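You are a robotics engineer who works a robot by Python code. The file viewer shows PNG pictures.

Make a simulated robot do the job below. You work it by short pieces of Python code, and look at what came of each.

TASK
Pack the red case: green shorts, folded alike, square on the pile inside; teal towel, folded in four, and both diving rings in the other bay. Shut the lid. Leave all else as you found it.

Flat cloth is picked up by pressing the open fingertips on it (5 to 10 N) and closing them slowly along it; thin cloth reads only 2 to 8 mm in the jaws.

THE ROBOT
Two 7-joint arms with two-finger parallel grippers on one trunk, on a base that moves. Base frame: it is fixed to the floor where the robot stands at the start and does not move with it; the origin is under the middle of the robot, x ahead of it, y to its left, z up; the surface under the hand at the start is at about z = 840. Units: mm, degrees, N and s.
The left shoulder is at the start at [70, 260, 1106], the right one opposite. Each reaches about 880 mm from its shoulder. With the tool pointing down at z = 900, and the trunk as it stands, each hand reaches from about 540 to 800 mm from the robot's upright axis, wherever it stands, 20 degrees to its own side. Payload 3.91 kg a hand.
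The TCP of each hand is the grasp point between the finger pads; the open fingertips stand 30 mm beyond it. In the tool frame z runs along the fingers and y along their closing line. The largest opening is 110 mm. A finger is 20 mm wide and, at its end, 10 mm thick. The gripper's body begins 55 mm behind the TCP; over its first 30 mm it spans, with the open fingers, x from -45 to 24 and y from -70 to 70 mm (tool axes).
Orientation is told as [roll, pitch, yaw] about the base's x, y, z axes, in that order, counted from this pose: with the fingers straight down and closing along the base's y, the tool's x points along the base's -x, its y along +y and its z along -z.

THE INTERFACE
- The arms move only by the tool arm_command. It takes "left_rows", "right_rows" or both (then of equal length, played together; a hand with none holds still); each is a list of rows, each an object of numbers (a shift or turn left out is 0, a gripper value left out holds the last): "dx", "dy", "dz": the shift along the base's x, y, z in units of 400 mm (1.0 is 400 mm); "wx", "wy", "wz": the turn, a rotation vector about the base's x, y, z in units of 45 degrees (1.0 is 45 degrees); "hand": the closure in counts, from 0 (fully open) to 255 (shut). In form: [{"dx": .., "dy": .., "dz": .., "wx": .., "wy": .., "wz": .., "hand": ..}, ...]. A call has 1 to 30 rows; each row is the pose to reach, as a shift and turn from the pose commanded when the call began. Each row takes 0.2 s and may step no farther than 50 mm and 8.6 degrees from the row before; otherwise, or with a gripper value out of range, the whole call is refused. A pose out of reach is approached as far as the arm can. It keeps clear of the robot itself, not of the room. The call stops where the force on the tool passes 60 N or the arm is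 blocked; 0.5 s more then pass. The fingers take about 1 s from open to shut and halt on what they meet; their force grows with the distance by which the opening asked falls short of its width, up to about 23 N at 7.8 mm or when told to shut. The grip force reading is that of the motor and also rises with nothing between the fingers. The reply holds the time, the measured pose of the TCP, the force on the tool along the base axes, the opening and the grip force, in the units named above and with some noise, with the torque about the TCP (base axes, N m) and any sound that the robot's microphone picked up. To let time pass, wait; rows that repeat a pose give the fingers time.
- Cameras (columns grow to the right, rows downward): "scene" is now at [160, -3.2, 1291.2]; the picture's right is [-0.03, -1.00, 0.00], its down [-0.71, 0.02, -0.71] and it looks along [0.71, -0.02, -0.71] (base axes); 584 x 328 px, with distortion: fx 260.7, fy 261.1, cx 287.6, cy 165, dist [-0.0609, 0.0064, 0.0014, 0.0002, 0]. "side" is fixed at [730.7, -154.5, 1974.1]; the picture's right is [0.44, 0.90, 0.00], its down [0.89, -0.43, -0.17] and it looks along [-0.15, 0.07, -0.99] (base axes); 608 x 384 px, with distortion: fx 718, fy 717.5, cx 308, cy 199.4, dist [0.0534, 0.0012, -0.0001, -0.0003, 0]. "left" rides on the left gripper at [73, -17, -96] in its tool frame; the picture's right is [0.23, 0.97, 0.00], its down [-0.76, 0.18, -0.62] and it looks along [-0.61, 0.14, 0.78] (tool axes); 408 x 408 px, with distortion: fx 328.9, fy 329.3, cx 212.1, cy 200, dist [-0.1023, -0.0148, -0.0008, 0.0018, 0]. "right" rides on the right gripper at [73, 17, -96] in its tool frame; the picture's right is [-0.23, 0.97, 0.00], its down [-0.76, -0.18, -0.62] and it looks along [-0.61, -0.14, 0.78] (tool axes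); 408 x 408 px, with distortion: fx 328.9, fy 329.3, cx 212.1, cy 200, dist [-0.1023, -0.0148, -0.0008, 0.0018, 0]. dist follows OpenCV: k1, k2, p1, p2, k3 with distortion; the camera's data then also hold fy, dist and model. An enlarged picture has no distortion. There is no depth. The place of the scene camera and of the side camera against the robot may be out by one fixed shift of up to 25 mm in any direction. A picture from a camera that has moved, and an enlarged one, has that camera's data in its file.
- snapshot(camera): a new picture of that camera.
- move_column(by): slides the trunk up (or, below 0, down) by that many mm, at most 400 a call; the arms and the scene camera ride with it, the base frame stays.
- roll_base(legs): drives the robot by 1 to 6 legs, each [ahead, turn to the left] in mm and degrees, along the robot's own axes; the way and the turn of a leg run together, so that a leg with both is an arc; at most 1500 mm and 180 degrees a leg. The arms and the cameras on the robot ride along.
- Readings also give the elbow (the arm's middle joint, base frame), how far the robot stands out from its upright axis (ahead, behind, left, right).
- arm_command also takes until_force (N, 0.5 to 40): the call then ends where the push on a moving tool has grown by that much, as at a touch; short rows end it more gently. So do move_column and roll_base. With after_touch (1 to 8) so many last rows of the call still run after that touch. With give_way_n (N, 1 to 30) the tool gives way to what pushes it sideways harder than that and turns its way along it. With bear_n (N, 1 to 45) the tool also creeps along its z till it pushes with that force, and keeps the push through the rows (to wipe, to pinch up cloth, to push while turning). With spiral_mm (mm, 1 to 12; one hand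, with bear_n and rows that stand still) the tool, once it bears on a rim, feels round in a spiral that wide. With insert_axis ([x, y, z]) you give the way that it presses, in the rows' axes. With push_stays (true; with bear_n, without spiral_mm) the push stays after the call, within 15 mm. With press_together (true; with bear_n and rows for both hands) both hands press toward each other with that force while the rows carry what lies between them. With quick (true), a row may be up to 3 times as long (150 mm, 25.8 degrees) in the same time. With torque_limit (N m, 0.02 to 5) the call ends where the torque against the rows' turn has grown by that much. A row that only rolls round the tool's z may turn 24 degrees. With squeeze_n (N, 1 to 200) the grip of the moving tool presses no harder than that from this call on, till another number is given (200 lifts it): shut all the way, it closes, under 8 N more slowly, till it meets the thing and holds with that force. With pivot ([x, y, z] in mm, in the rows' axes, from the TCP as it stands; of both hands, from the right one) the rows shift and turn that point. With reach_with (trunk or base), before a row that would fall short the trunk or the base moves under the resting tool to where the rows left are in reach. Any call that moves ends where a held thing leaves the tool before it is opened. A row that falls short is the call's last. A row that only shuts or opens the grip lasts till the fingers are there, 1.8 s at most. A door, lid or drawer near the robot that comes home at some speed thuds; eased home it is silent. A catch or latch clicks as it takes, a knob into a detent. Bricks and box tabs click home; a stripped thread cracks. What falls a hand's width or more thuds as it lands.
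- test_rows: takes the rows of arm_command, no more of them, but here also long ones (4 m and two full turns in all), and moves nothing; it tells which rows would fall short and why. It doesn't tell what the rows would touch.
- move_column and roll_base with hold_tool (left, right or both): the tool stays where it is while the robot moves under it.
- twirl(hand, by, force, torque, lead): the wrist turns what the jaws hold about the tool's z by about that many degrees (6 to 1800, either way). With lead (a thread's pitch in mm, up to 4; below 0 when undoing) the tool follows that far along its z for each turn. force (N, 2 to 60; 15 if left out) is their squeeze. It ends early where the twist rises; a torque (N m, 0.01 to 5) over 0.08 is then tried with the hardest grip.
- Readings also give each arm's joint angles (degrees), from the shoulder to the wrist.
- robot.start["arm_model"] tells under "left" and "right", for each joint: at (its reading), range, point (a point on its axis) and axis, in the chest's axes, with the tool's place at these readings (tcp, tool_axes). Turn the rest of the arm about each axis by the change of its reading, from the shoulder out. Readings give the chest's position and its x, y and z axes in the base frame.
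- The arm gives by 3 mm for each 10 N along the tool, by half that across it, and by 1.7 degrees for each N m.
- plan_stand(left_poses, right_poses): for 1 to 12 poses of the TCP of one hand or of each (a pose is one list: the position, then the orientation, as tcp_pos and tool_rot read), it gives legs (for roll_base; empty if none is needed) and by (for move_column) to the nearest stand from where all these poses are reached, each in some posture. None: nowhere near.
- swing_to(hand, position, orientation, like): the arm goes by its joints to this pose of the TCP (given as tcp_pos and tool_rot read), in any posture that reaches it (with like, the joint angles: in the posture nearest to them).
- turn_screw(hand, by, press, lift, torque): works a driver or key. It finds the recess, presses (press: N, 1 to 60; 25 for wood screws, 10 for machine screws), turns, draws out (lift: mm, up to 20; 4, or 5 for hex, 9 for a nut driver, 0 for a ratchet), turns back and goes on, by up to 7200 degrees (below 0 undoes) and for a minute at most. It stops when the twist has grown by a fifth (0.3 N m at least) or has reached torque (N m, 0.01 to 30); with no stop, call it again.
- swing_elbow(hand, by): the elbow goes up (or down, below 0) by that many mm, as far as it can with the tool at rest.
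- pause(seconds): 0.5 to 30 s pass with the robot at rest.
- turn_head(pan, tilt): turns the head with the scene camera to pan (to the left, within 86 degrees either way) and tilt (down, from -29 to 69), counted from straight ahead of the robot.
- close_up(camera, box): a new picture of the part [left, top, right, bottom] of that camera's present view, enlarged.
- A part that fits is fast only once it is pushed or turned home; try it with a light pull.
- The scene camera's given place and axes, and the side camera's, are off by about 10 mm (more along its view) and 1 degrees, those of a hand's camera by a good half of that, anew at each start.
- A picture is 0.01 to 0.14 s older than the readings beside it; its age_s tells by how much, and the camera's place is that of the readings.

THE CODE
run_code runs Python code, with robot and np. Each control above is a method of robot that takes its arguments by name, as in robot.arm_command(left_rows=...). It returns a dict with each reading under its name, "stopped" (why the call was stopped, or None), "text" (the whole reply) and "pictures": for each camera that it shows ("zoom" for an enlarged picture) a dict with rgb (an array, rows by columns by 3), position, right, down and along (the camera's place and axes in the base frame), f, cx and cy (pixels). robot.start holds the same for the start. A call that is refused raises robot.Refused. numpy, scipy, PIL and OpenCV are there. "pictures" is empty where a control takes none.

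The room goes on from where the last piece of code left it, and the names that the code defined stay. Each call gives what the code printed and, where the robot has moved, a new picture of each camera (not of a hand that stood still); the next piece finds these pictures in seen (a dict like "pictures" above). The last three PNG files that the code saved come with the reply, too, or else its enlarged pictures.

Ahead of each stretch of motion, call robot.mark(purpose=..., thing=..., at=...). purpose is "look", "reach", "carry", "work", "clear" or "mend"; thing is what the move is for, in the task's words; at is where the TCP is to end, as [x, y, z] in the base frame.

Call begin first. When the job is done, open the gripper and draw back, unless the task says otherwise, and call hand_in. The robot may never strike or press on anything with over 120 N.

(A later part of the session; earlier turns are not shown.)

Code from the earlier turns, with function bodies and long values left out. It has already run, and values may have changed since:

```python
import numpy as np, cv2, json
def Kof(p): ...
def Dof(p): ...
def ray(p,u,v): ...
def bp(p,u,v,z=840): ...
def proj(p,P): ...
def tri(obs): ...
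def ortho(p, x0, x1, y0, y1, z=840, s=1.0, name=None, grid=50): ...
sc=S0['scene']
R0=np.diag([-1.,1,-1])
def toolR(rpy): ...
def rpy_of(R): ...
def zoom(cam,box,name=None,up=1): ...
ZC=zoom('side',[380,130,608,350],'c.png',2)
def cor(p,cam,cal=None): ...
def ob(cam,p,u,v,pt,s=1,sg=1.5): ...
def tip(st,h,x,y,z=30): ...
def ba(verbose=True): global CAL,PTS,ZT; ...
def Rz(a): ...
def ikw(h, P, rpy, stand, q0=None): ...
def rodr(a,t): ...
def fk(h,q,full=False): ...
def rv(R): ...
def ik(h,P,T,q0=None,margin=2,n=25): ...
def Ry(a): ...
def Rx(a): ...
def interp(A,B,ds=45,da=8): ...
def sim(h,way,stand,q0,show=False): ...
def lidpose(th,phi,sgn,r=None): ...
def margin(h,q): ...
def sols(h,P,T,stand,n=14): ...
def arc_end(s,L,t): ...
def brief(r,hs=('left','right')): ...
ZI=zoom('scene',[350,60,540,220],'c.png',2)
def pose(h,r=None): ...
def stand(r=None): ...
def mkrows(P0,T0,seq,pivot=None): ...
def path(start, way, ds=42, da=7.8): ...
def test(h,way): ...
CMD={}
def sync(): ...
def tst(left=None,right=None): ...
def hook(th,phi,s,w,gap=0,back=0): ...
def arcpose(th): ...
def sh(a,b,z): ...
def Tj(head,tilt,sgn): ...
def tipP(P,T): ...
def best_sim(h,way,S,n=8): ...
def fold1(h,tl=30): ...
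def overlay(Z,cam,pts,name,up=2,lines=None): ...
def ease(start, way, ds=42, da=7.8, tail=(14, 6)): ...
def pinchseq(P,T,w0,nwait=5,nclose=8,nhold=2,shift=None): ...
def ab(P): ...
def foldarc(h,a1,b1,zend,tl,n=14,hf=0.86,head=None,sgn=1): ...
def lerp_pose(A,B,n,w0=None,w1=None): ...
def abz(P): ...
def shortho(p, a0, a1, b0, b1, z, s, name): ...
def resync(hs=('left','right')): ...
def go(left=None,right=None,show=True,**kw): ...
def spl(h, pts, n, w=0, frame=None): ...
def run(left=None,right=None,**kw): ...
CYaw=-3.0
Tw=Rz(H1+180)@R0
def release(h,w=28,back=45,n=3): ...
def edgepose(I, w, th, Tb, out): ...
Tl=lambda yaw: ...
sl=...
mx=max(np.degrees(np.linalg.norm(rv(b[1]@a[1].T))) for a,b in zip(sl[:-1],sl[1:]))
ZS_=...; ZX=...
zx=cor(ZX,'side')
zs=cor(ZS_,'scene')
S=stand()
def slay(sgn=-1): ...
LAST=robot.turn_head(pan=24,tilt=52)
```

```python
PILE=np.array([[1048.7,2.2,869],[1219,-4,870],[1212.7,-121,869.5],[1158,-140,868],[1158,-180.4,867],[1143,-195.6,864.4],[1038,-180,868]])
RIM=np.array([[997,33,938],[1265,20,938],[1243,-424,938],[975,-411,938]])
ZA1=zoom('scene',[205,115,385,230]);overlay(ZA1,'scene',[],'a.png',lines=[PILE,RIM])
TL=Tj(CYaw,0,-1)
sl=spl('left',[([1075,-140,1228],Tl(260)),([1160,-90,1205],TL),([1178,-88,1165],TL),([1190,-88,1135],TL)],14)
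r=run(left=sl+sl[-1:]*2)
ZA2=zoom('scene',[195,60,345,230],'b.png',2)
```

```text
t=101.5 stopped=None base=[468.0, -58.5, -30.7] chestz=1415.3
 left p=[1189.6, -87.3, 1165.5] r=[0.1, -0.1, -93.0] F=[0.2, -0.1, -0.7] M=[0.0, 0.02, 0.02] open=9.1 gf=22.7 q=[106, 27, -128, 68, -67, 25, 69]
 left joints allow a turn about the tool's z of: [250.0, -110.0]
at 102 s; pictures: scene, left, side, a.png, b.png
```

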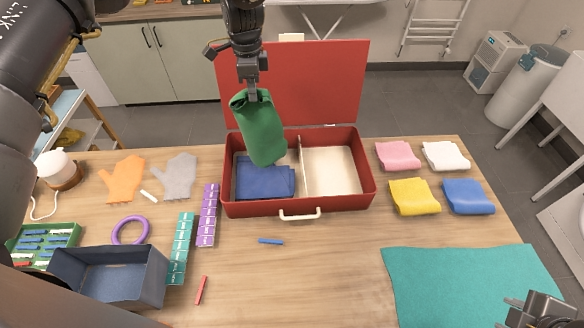

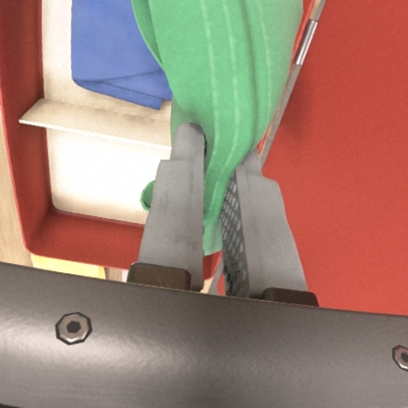

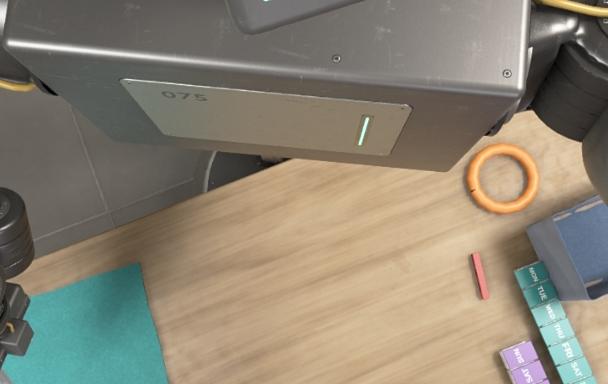

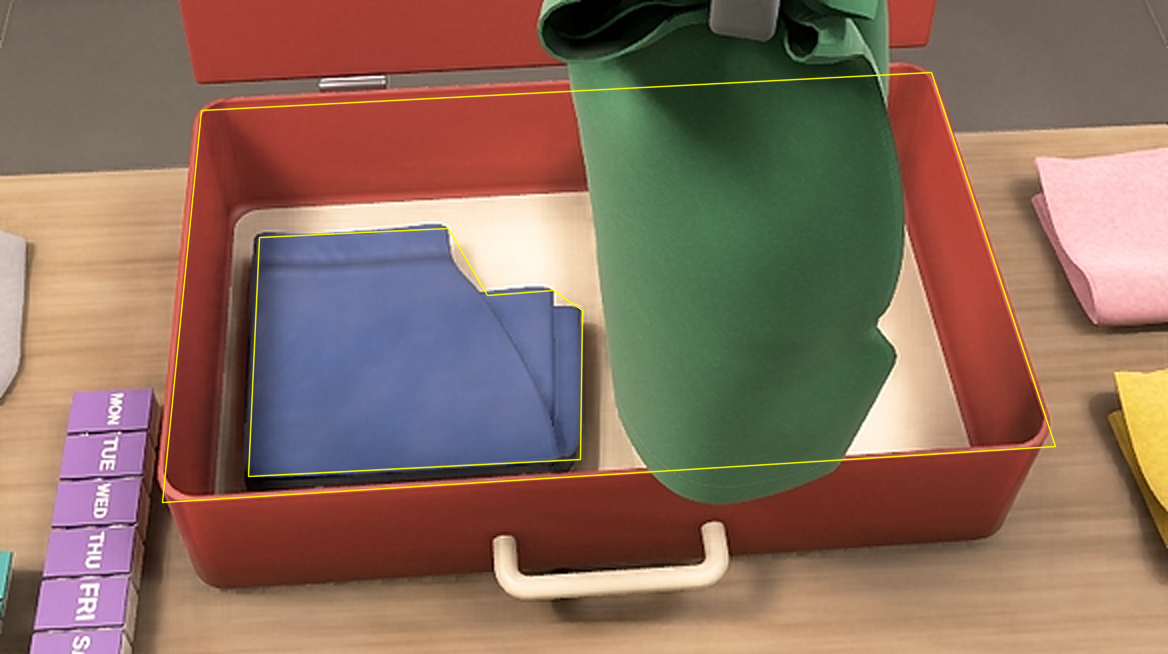

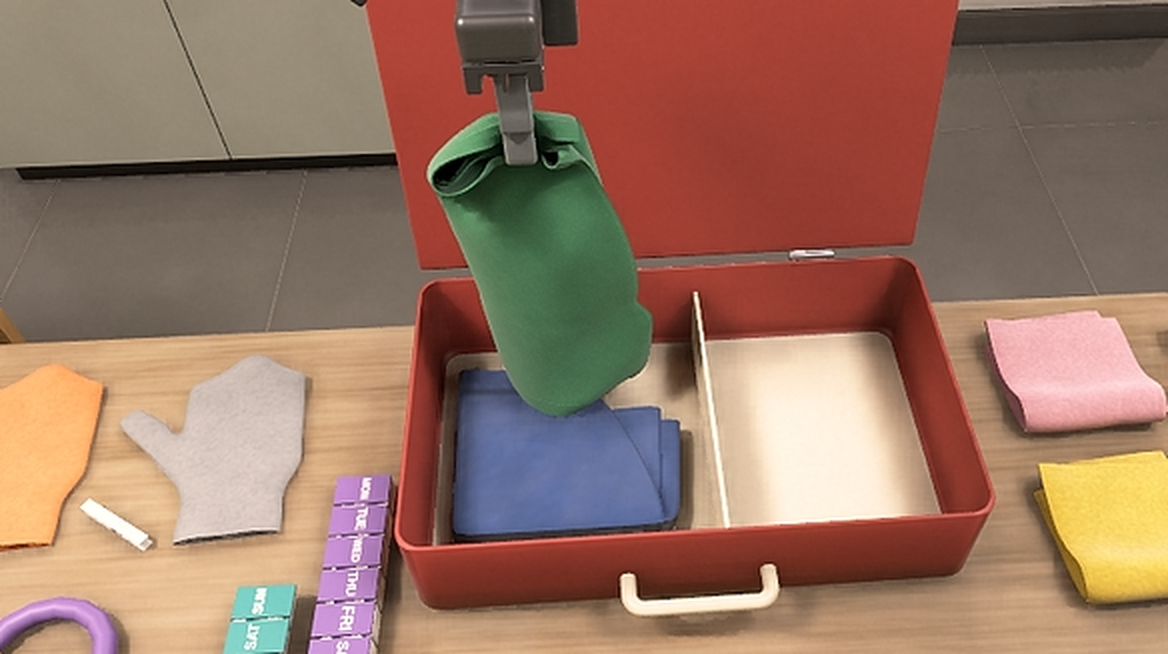

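```python
def cu(x,z,dv=0): return np.array([x,-88-(x-1190)*np.tan(np.radians(3))+dv,z])
sl=spl('left',[(cu(1200,1122),TL),(cu(1180,1110),TL),(cu(1145,1096),TL),(cu(1105,1070),TL),(cu(1070,1040),TL),(cu(1040,1005),TL)],16)
robot.mark(purpose='work',thing='green shorts, legs onto the pile',at=sl[-1][0].round().tolist())
r=run(left=sl)
ZA2=zoom('scene',[195,100,345,230],'a.png',2)
ZY=zoom('left',[0,0,408,300],'b.png',2)
```

```text
t=105.3 stopped=None base=[468.0, -58.5, -30.7] chestz=1416.2
 left p=[1040.2, -80.4, 1034.2] r=[-0.3, -0.1, -93.0] F=[0.1, 0.2, -0.5] M=[-0.05, 0.01, 0.01] open=9.1 gf=23.5 q=[94, 33, -123, 100, -59, -2, 93]
 left joints allow a turn about the tool's z of: [270.0, -80.0]
at 106 s; pictures: scene, left, side, a.png, b.png
```

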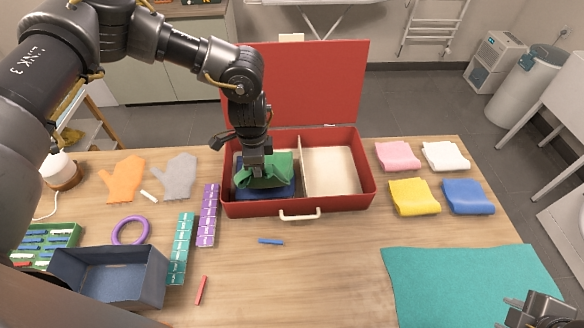

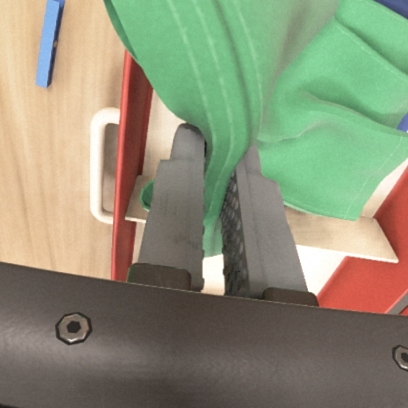

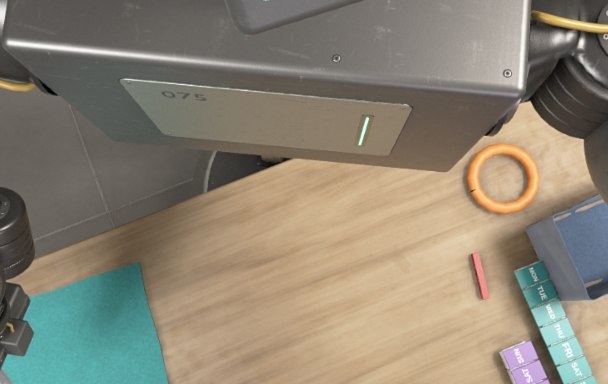

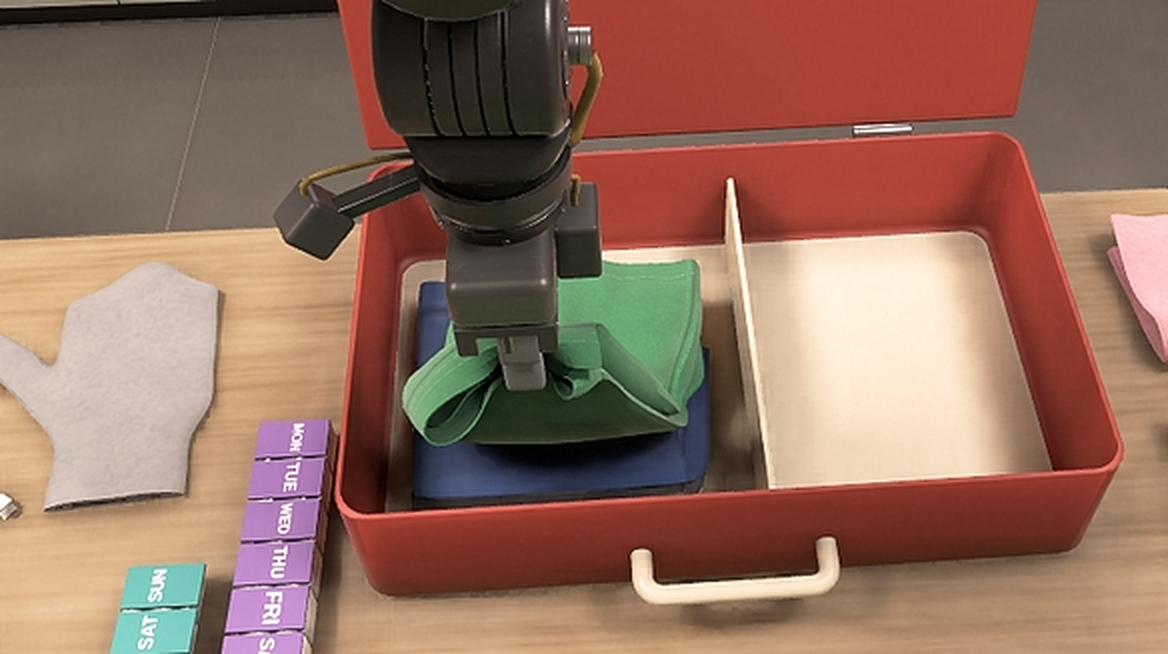

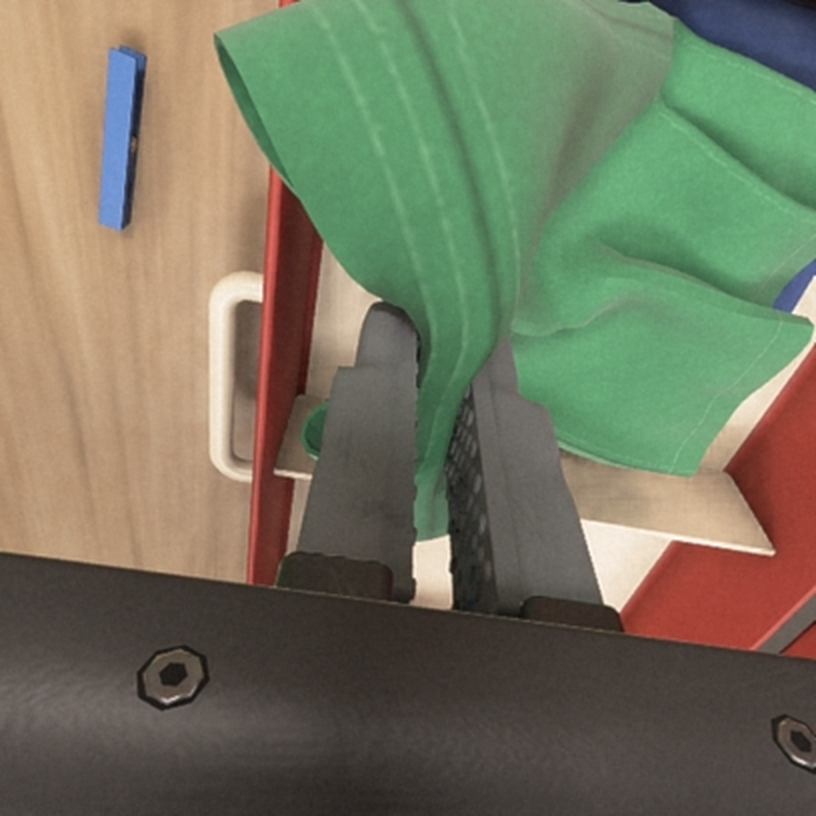

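```python
ZY2=zoom('left',[220,0,408,250],'a.png',2)
ZA3=zoom('scene',[228,140,308,205],'b.png',2)
zy=cor(ZY,'left');za=cor(ZA2,'scene')
print('outer hem',tri([(zy,693/2,476/2),(za,696/2,261/2)]))
for z_ in (865,875,885):
    print(z_,[bp(zy,u/2,v/2,z_).round().tolist() for u,v in [(693,476),(812,325),(775,305),(816,215),(660,100),(672,20),(816,95),(595,243)]])
ortho(zy,1000,1280,-240,40,z=876,s=2.6,name='c.png',grid=25)
```

```text
outer hem (array([1202.81857222, -194.35532416,  888.97398799]), [1.234365922945093, 1.2343659229451402])
865 [[1223.0, -214.0, 865.0], [1235.0, -112.0, 865.0], [1212.0, -106.0, 865.0], [1206.0, -64.0, 865.0], [1123.0, -35.0, 865.0], [1116.0, -11.0, 865.0], [1180.0, -23.0, 865.0], [1117.0, -92.0, 865.0]]
875 [[1215.0, -206.0, 875.0], [1227.0, -108.0, 875.0], [1204.0, -102.0, 875.0], [1199.0, -62.0, 875.0], [1119.0, -35.0, 875.0], [1113.0, -11.0, 875.0], [1174.0, -23.0, 875.0], [1114.0, -89.0, 875.0]]
885 [[1207.0, -198.0, 885.0], [1219.0, -104.0, 885.0], [1197.0, -98.0, 885.0], [1192.0, -60.0, 885.0], [1115.0, -34.0, 885.0], [1109.0, -12.0, 885.0], [1168.0, -23.0, 885.0], [1110.0, -86.0, 885.0]]
at 106 s; pictures: a.png, b.png, c.png
```

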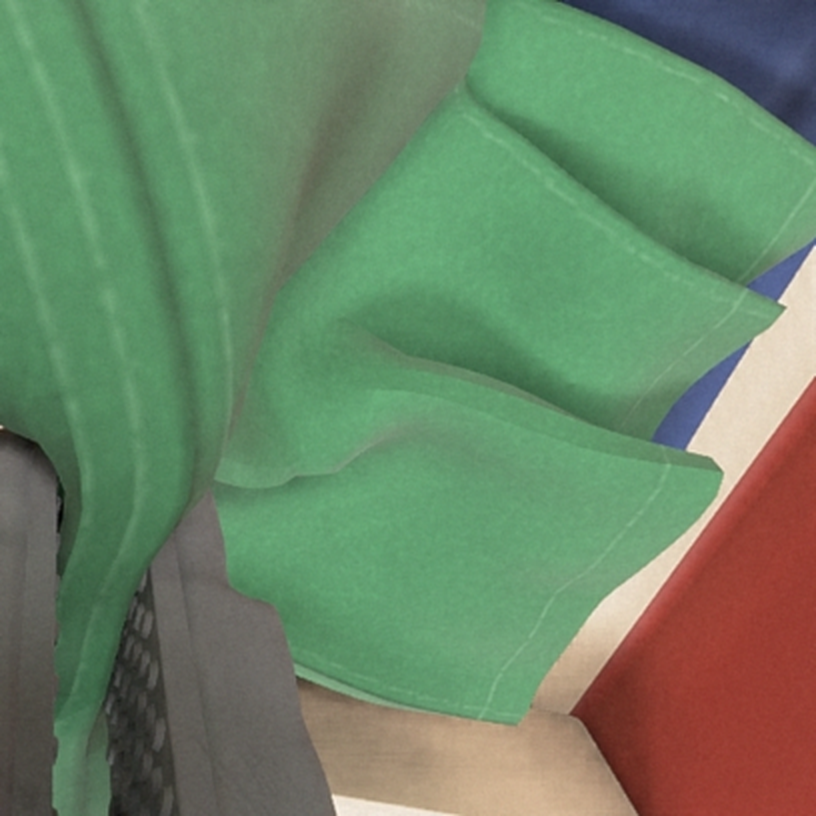

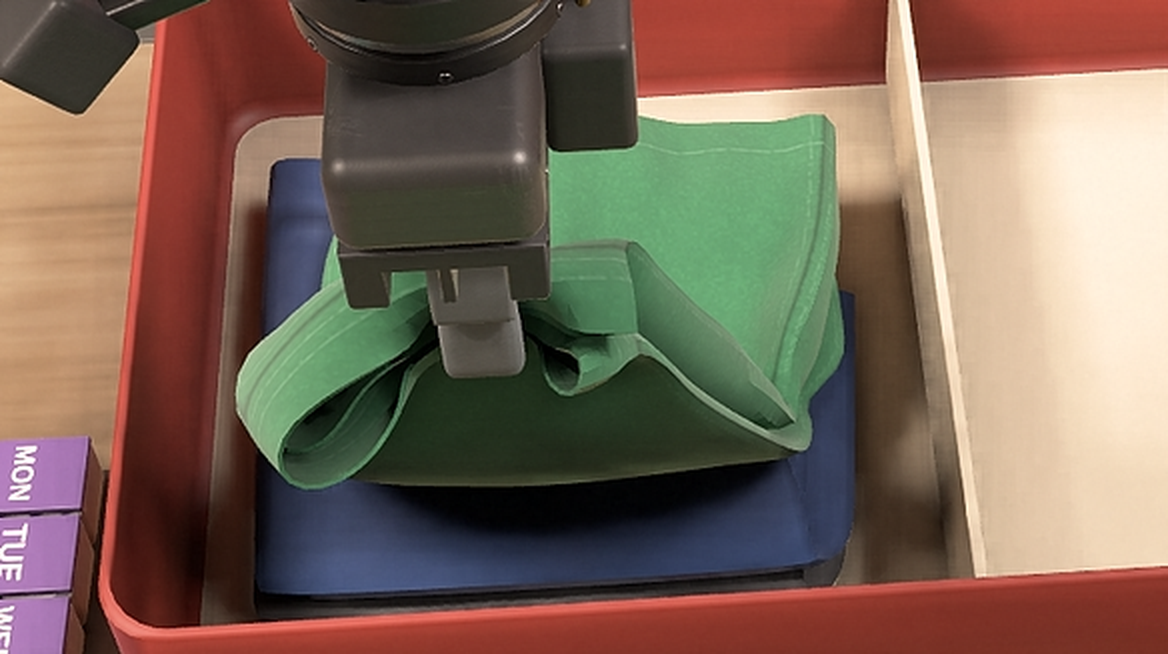

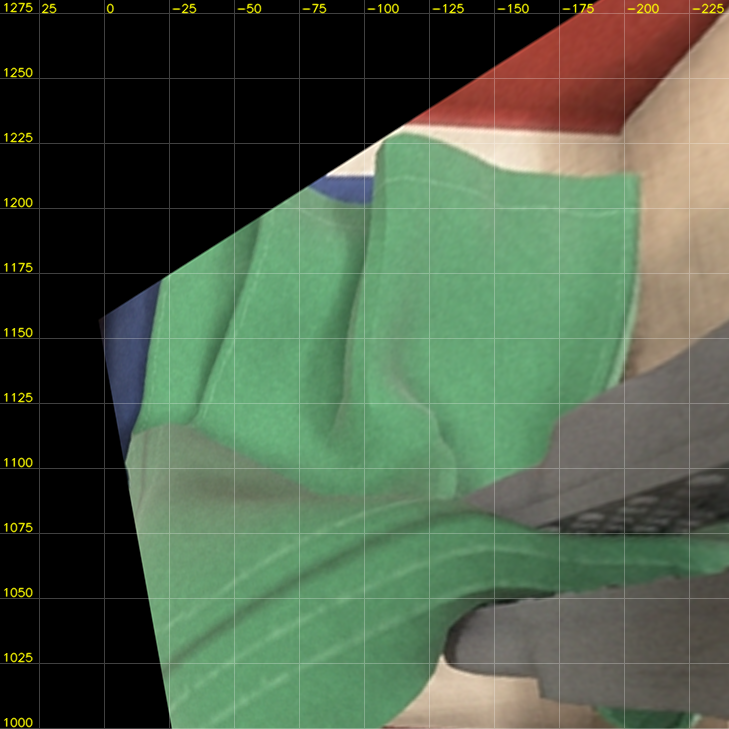

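```python
sl=spl('left',[(cu(1015,1008),TL),(cu(985,1008),TL)],6)
r=run(left=sl+sl[-1:])
ZA2=zoom('scene',[215,125,325,215],'a.png',2)
ZY=zoom('left',[150,0,408,280],'b.png',2)
ortho(cor(ZY,'left'),1000,1280,-240,40,z=880,s=2.6,name='c.png',grid=25)
```

```text
t=107.6 stopped=None base=[468.0, -58.5, -30.7] chestz=1416.2
 left p=[984.9, -77.5, 1038.2] r=[0.3, 0.3, -93.0] F=[0.2, 0.2, -0.7] M=[-0.05, -0.01, 0.0] open=8.8 gf=23.0 q=[93, 33, -121, 112, -62, -8, 104]
 left joints allow a turn about the tool's z of: [280.0, -70.0]
at 108 s; pictures: scene, left, side, a.png, b.png, c.png
```

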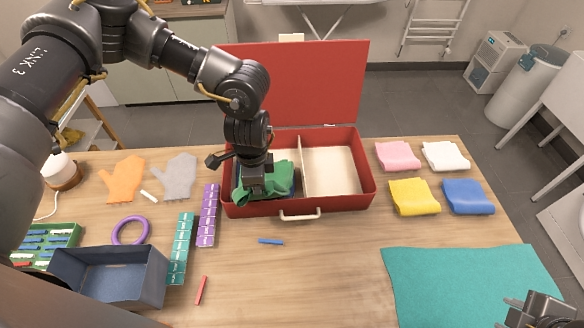

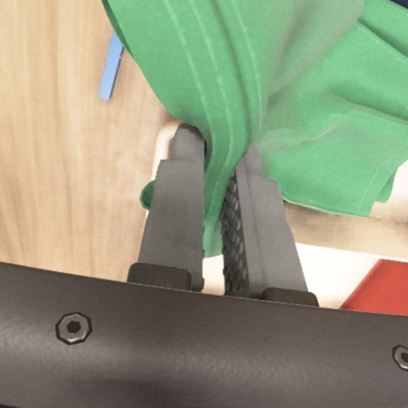

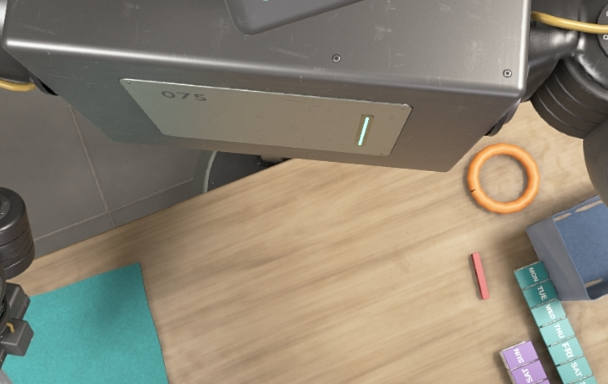

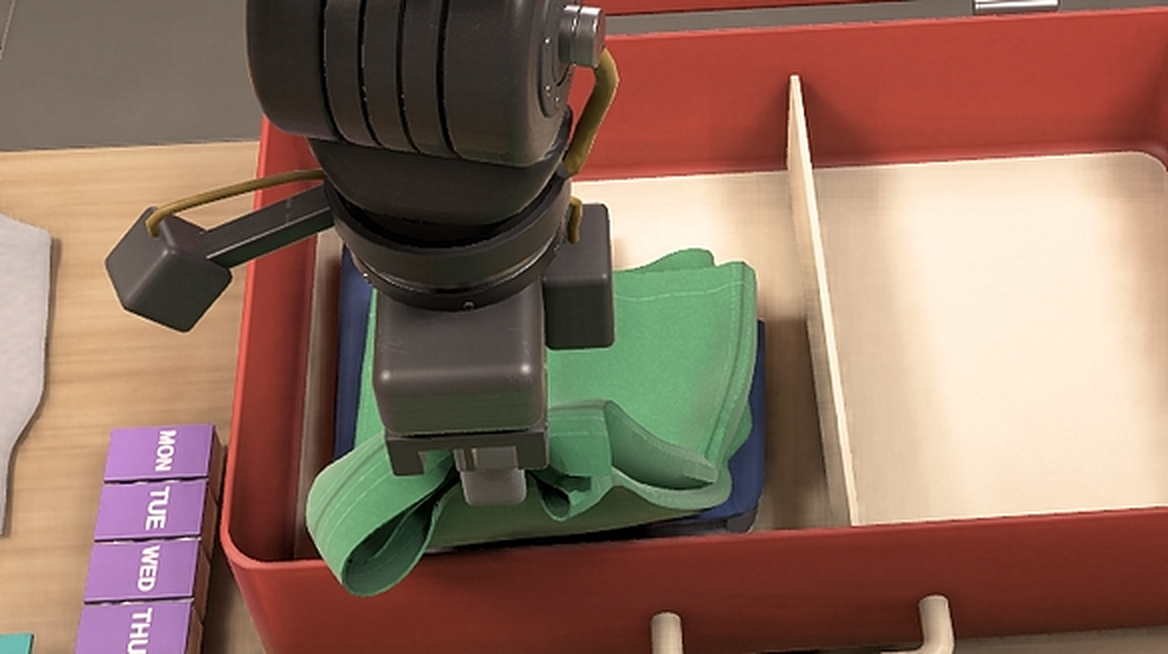

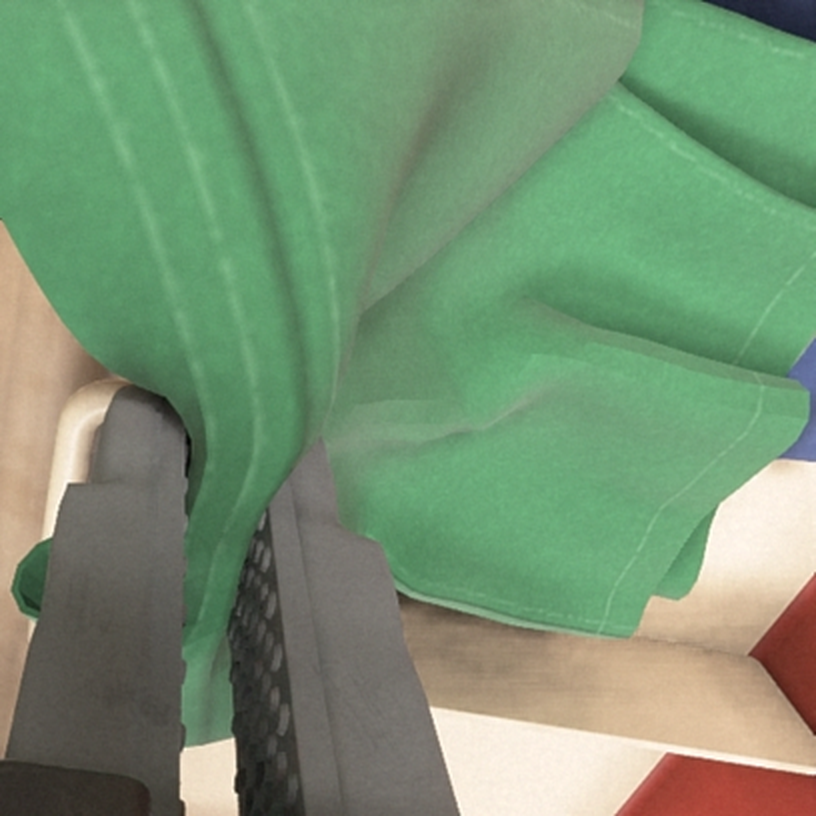

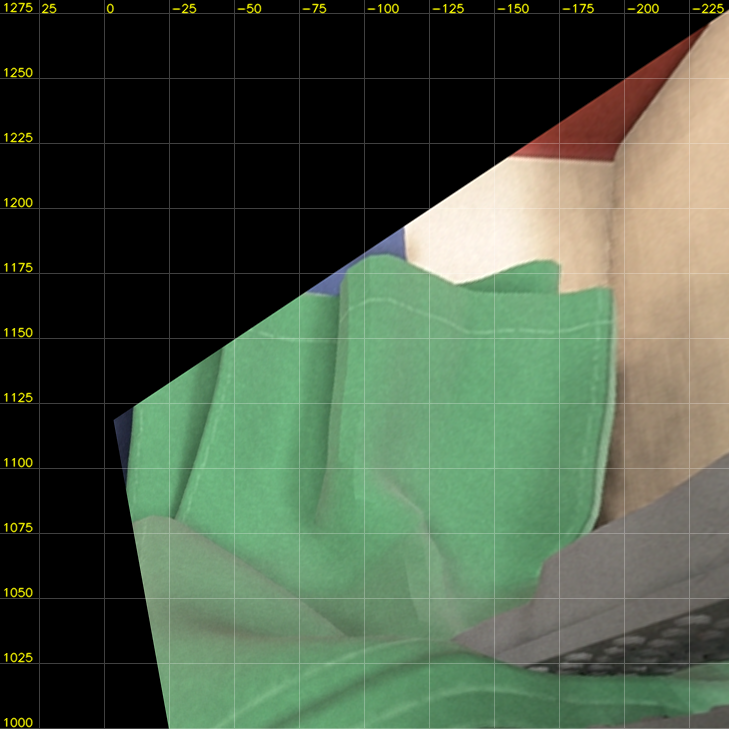

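```python
TL2=Tj(CYaw,-10,-1)
sl=spl('left',[(cu(1020,1008,2),TL),(cu(1056,1001,3),TL),(cu(1092,989,4),TL),(cu(1126,965,5),Tj(CYaw,-4,-1)),(cu(1148,935,5),Tj(CYaw,-8,-1)),(cu(1160,906,5),TL2)],16)
robot.mark(purpose='work',thing='green shorts, waist over the legs',at=sl[-1][0].round().tolist())
r=run(left=sl)
ZA2=zoom('scene',[215,125,325,215],'a.png',2)
ZY=zoom('left',[0,0,408,300],'b.png',2)
```

```text
t=111.9 stopped=None base=[468.0, -58.5, -30.7] chestz=1416.2
 left p=[1165.0, -81.4, 935.7] r=[-10.0, -0.2, -92.9] F=[-0.1, 0.2, 0.0] M=[-0.06, -0.02, 0.02] open=9.1 gf=23.0 q=[75, 14, -129, 30, -59, 35, 55]
 left joints allow a turn about the tool's z of: [240.0, -120.0]
at 112 s; pictures: scene, left, side, a.png, b.png
```

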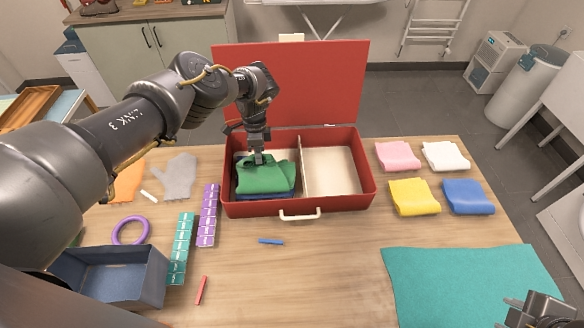

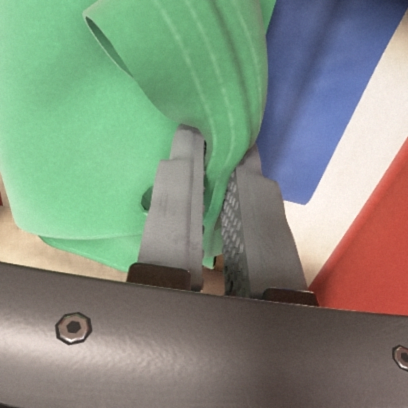

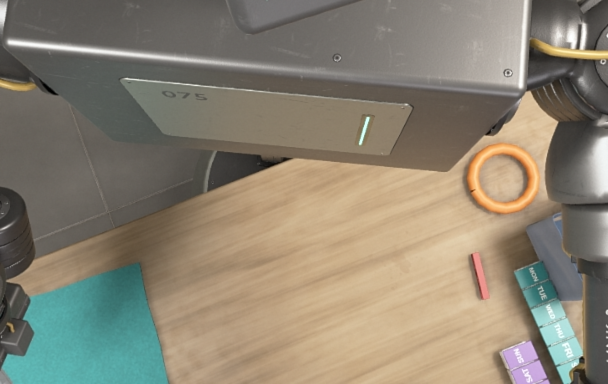

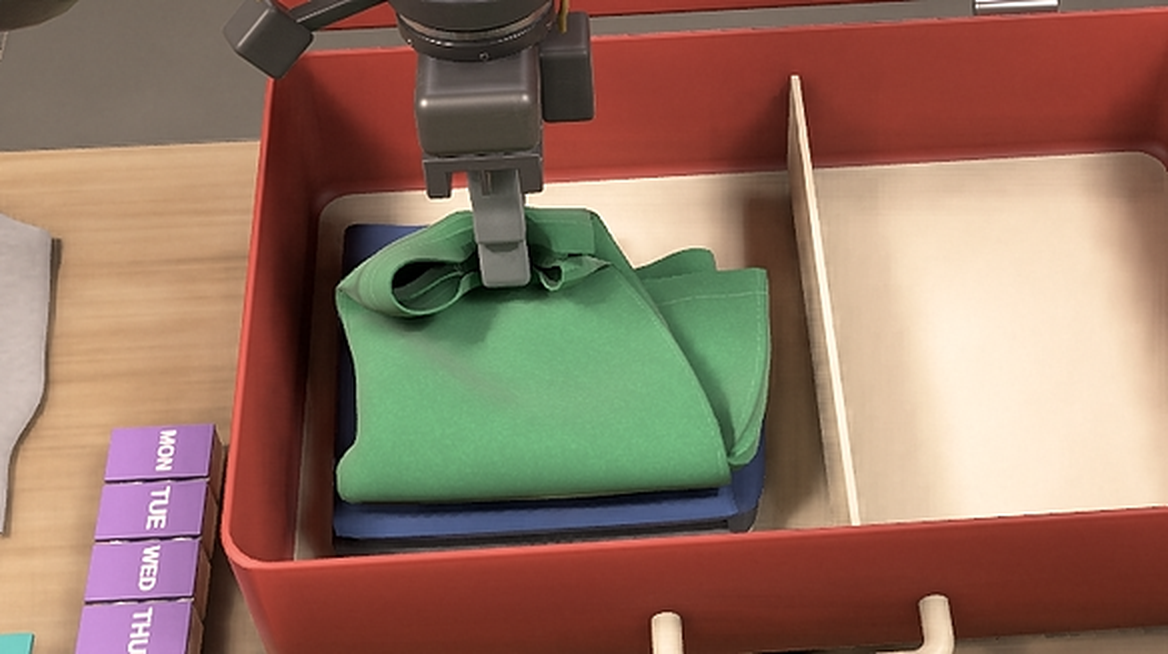

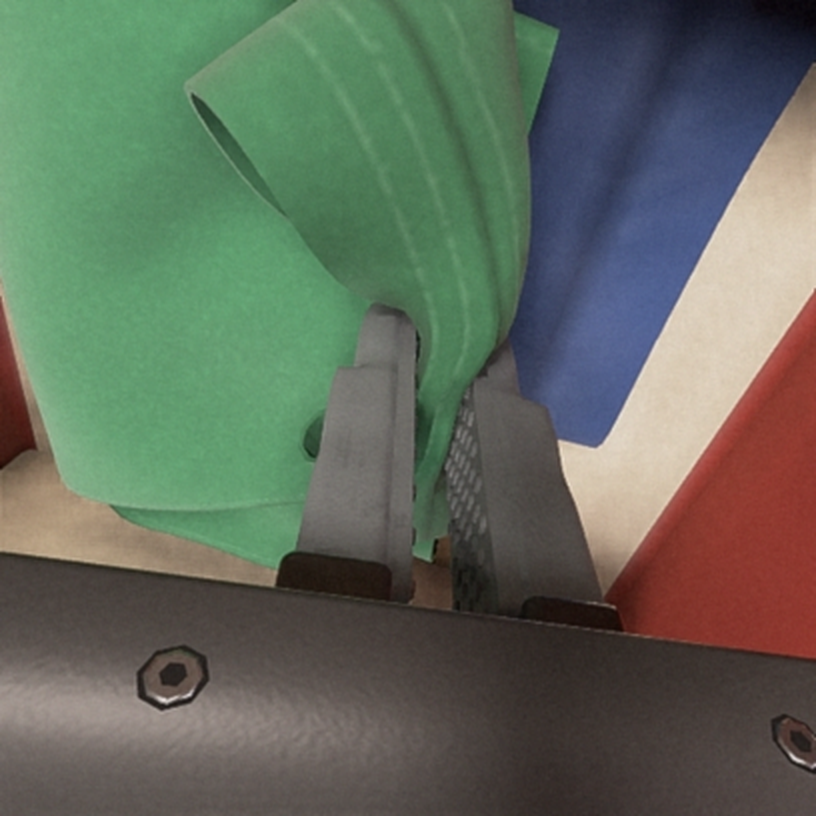

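```python
P,T=CMD['left']
sl=[(tipP(cu(x,z,5),Tk),Tk,w) for x,z,w,Tk in [(1163,906,22,TL2),(1168,908,42,TL2),(1172,914,62,Tj(CYaw,-6,-1)),(1174,924,80,Tj(CYaw,-3,-1)),(1172,940,90,TL),(1168,960,90,TL),(1165,975,90,TL),(1165,975,90,TL)]]
robot.mark(purpose='clear',thing='green shorts',at=sl[-1][0].round().tolist())
r=run(left=sl)
ZA2=zoom('scene',[215,125,325,215],'a.png',2)
ZY=zoom('left',[0,0,408,300],'b.png',2)
```

```text
t=113.9 stopped=None base=[468.0, -58.5, -30.7] chestz=1416.0
 left p=[1165.7, -82.5, 1005.0] r=[-0.2, 0.2, -92.9] F=[0.3, 0.2, 0.1] M=[-0.03, 0.03, 0.0] open=90.6 gf=0.1 q=[83, 29, -110, 61, -66, 6, 62]
 left joints allow a turn about the tool's z of: [250.0, -120.0]
at 114 s; pictures: scene, left, side, a.png, b.png
```

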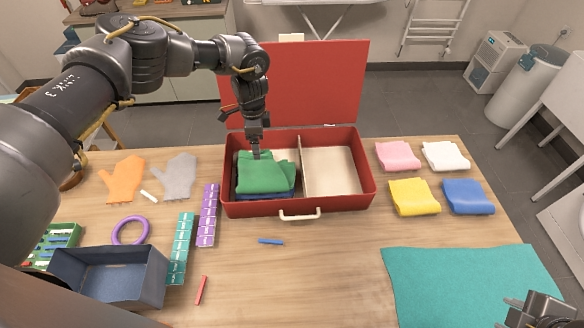

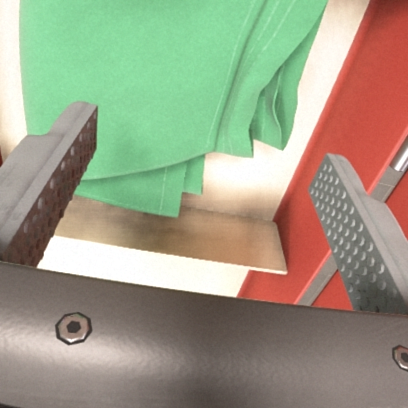

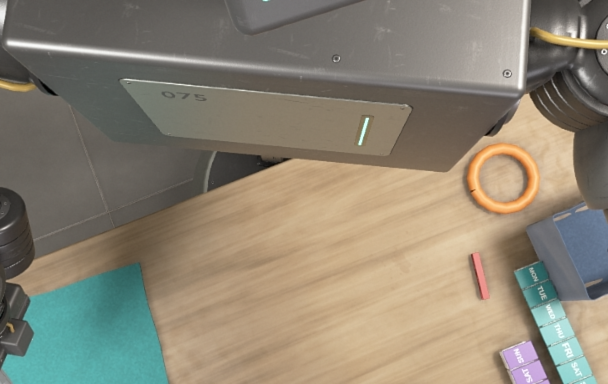

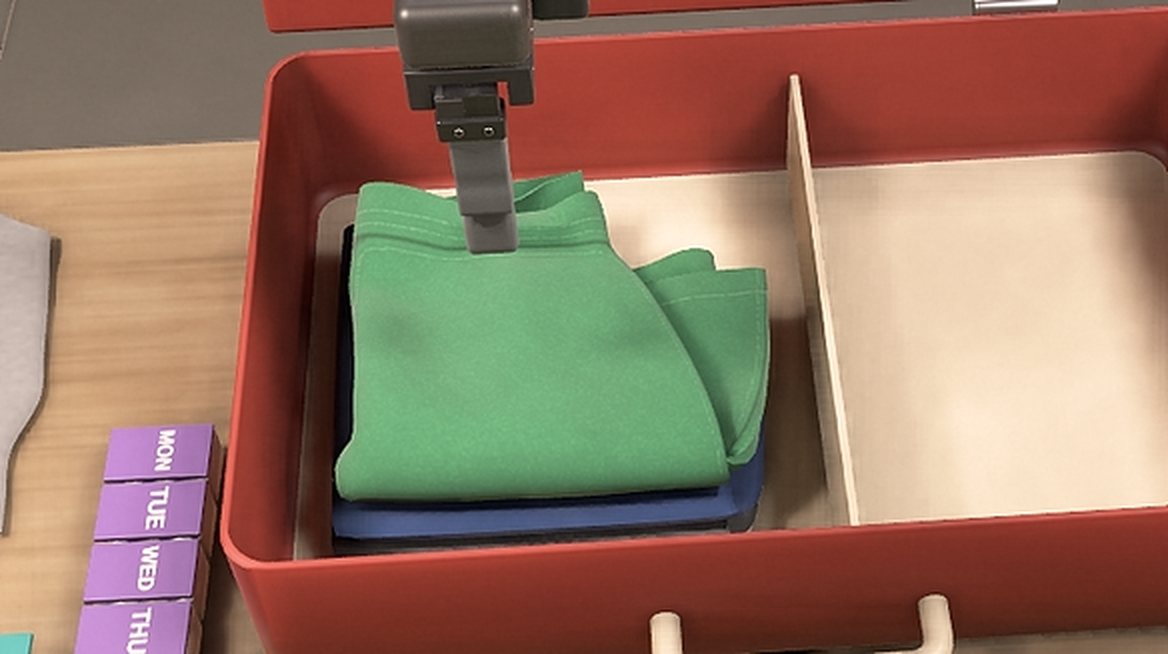

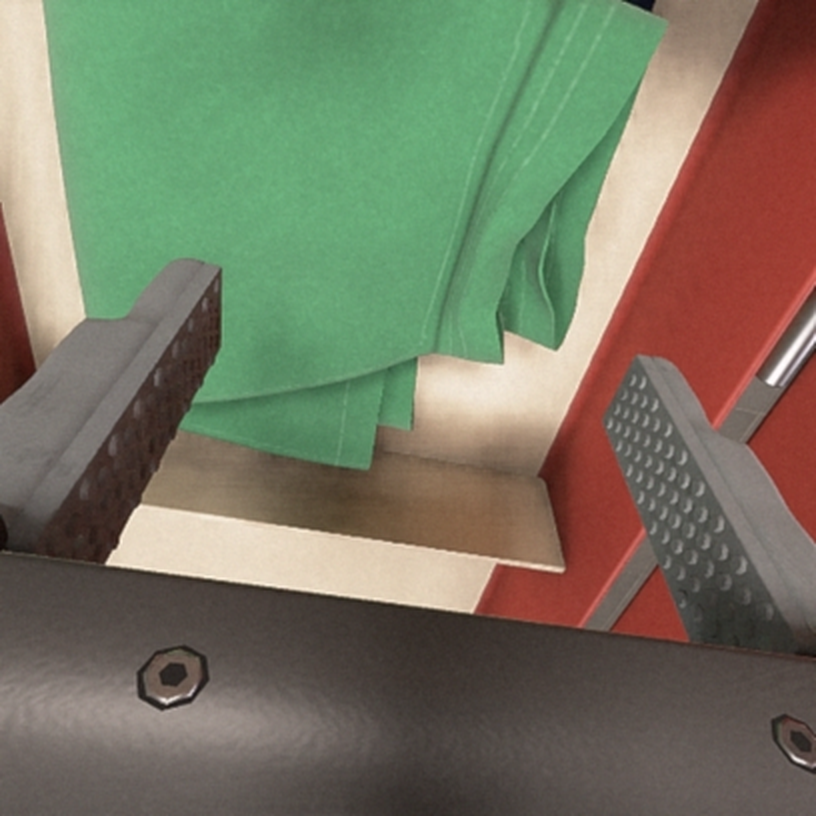

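```python
za=cor(ZA2,'scene');zy=cor(ZY,'left')
for n,a_,b_ in [('waistL',(361,184),(667,20)),('waistR top',(597,192),(503,364)),('waistR low',(581,172),(557,350)),('leg up',(766,269),(370,470)),('leg low',(712,252),(412,429)),('band seam R',(610,245),(437,353))]:
    X,e=tri([(za,a_[0]/2,a_[1]/2),(zy,b_[0]/2,b_[1]/2)]);print(n,X.round(1),np.round(e,1))
for z_ in (880,888): print('fold',z_,bp(za,341/2,494/2,z_).round(1),bp(za,727/2,484/2,z_).round(1),bp(zy,45/2,0,z_).round(1),bp(zy,84/2,315/2,z_).round(1))
ortho(zy,1000,1280,-240,40,z=892,s=2.6,name='c.png',grid=25)
```

```text
waistL [1217.9  -14.1  902.3] [0.7 0.7]
waistR top [1202.9 -124.4  898.5] [0. 0.]
waistR low [1223.4 -118.3  891.1] [0.6 0.6]
leg up [1159.6 -199.   883.5] [0.5 0.5]
leg low [1175.8 -175.5  879.2] [0.1 0.1]
band seam R [1178.  -128.3  889.6] [0.7 0.7]
fold 880 [1062.4   -2.   880. ] [1047.2 -166.4  880. ] [1047.7  -40.6  880. ] [1040.9 -141.7  880. ]
fold 888 [1057.3   -3.2  888. ] [1042.3 -165.7  888. ] [1051.8  -39.7  888. ] [1045.2 -137.   888. ]
at 114 s; pictures: c.png
```

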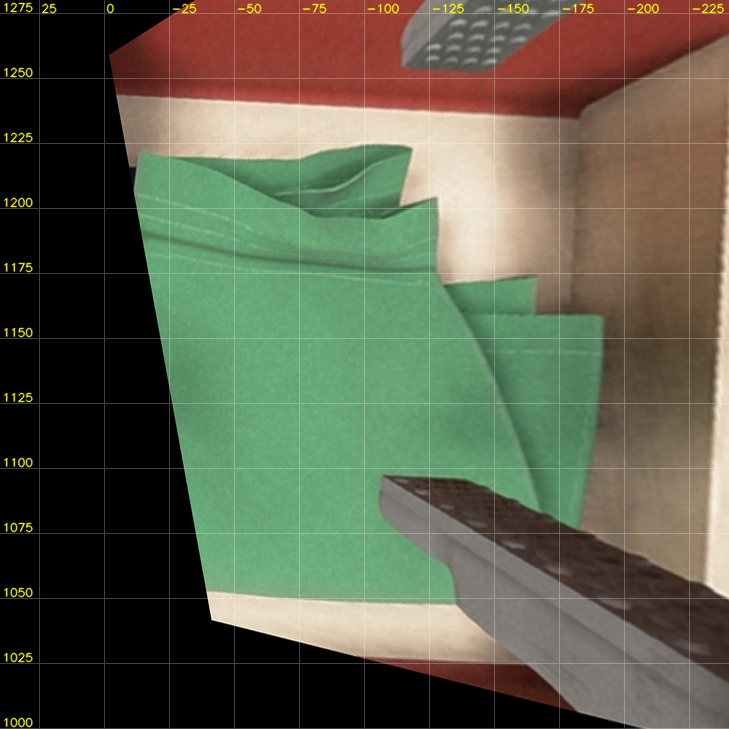

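```python
ortho(cor(ZI,'scene'),440,920,-920,-320,z=843,s=2.0,name='a.png',grid=50)
zi=cor(ZI,'scene')
for z_ in (0,850,900):
    print(z_,'washer',[bp(zi,u/2,v/2,z_).round().tolist() for u,v in [(862,482),(1010,650),(1168,225),(852,440),(722,275)]])
Zw=zoom('scene',[430,0,584,328],'b.png',2)
```

```text
0 washer [[1185.0, -1915.0, 0.0], [819.0, -1925.0, 0.0], [1865.0, -3196.0, 0.0], [1287.0, -1966.0, 0.0], [1789.0, -1997.0, 0.0]]
850 washer [[633.0, -894.0, 850.0], [465.0, -898.0, 850.0], [946.0, -1482.0, 850.0], [681.0, -917.0, 850.0], [911.0, -931.0, 850.0]]
900 washer [[601.0, -833.0, 900.0], [444.0, -838.0, 900.0], [892.0, -1382.0, 900.0], [645.0, -855.0, 900.0], [860.0, -869.0, 900.0]]
at 114 s; pictures: a.png, b.png
```

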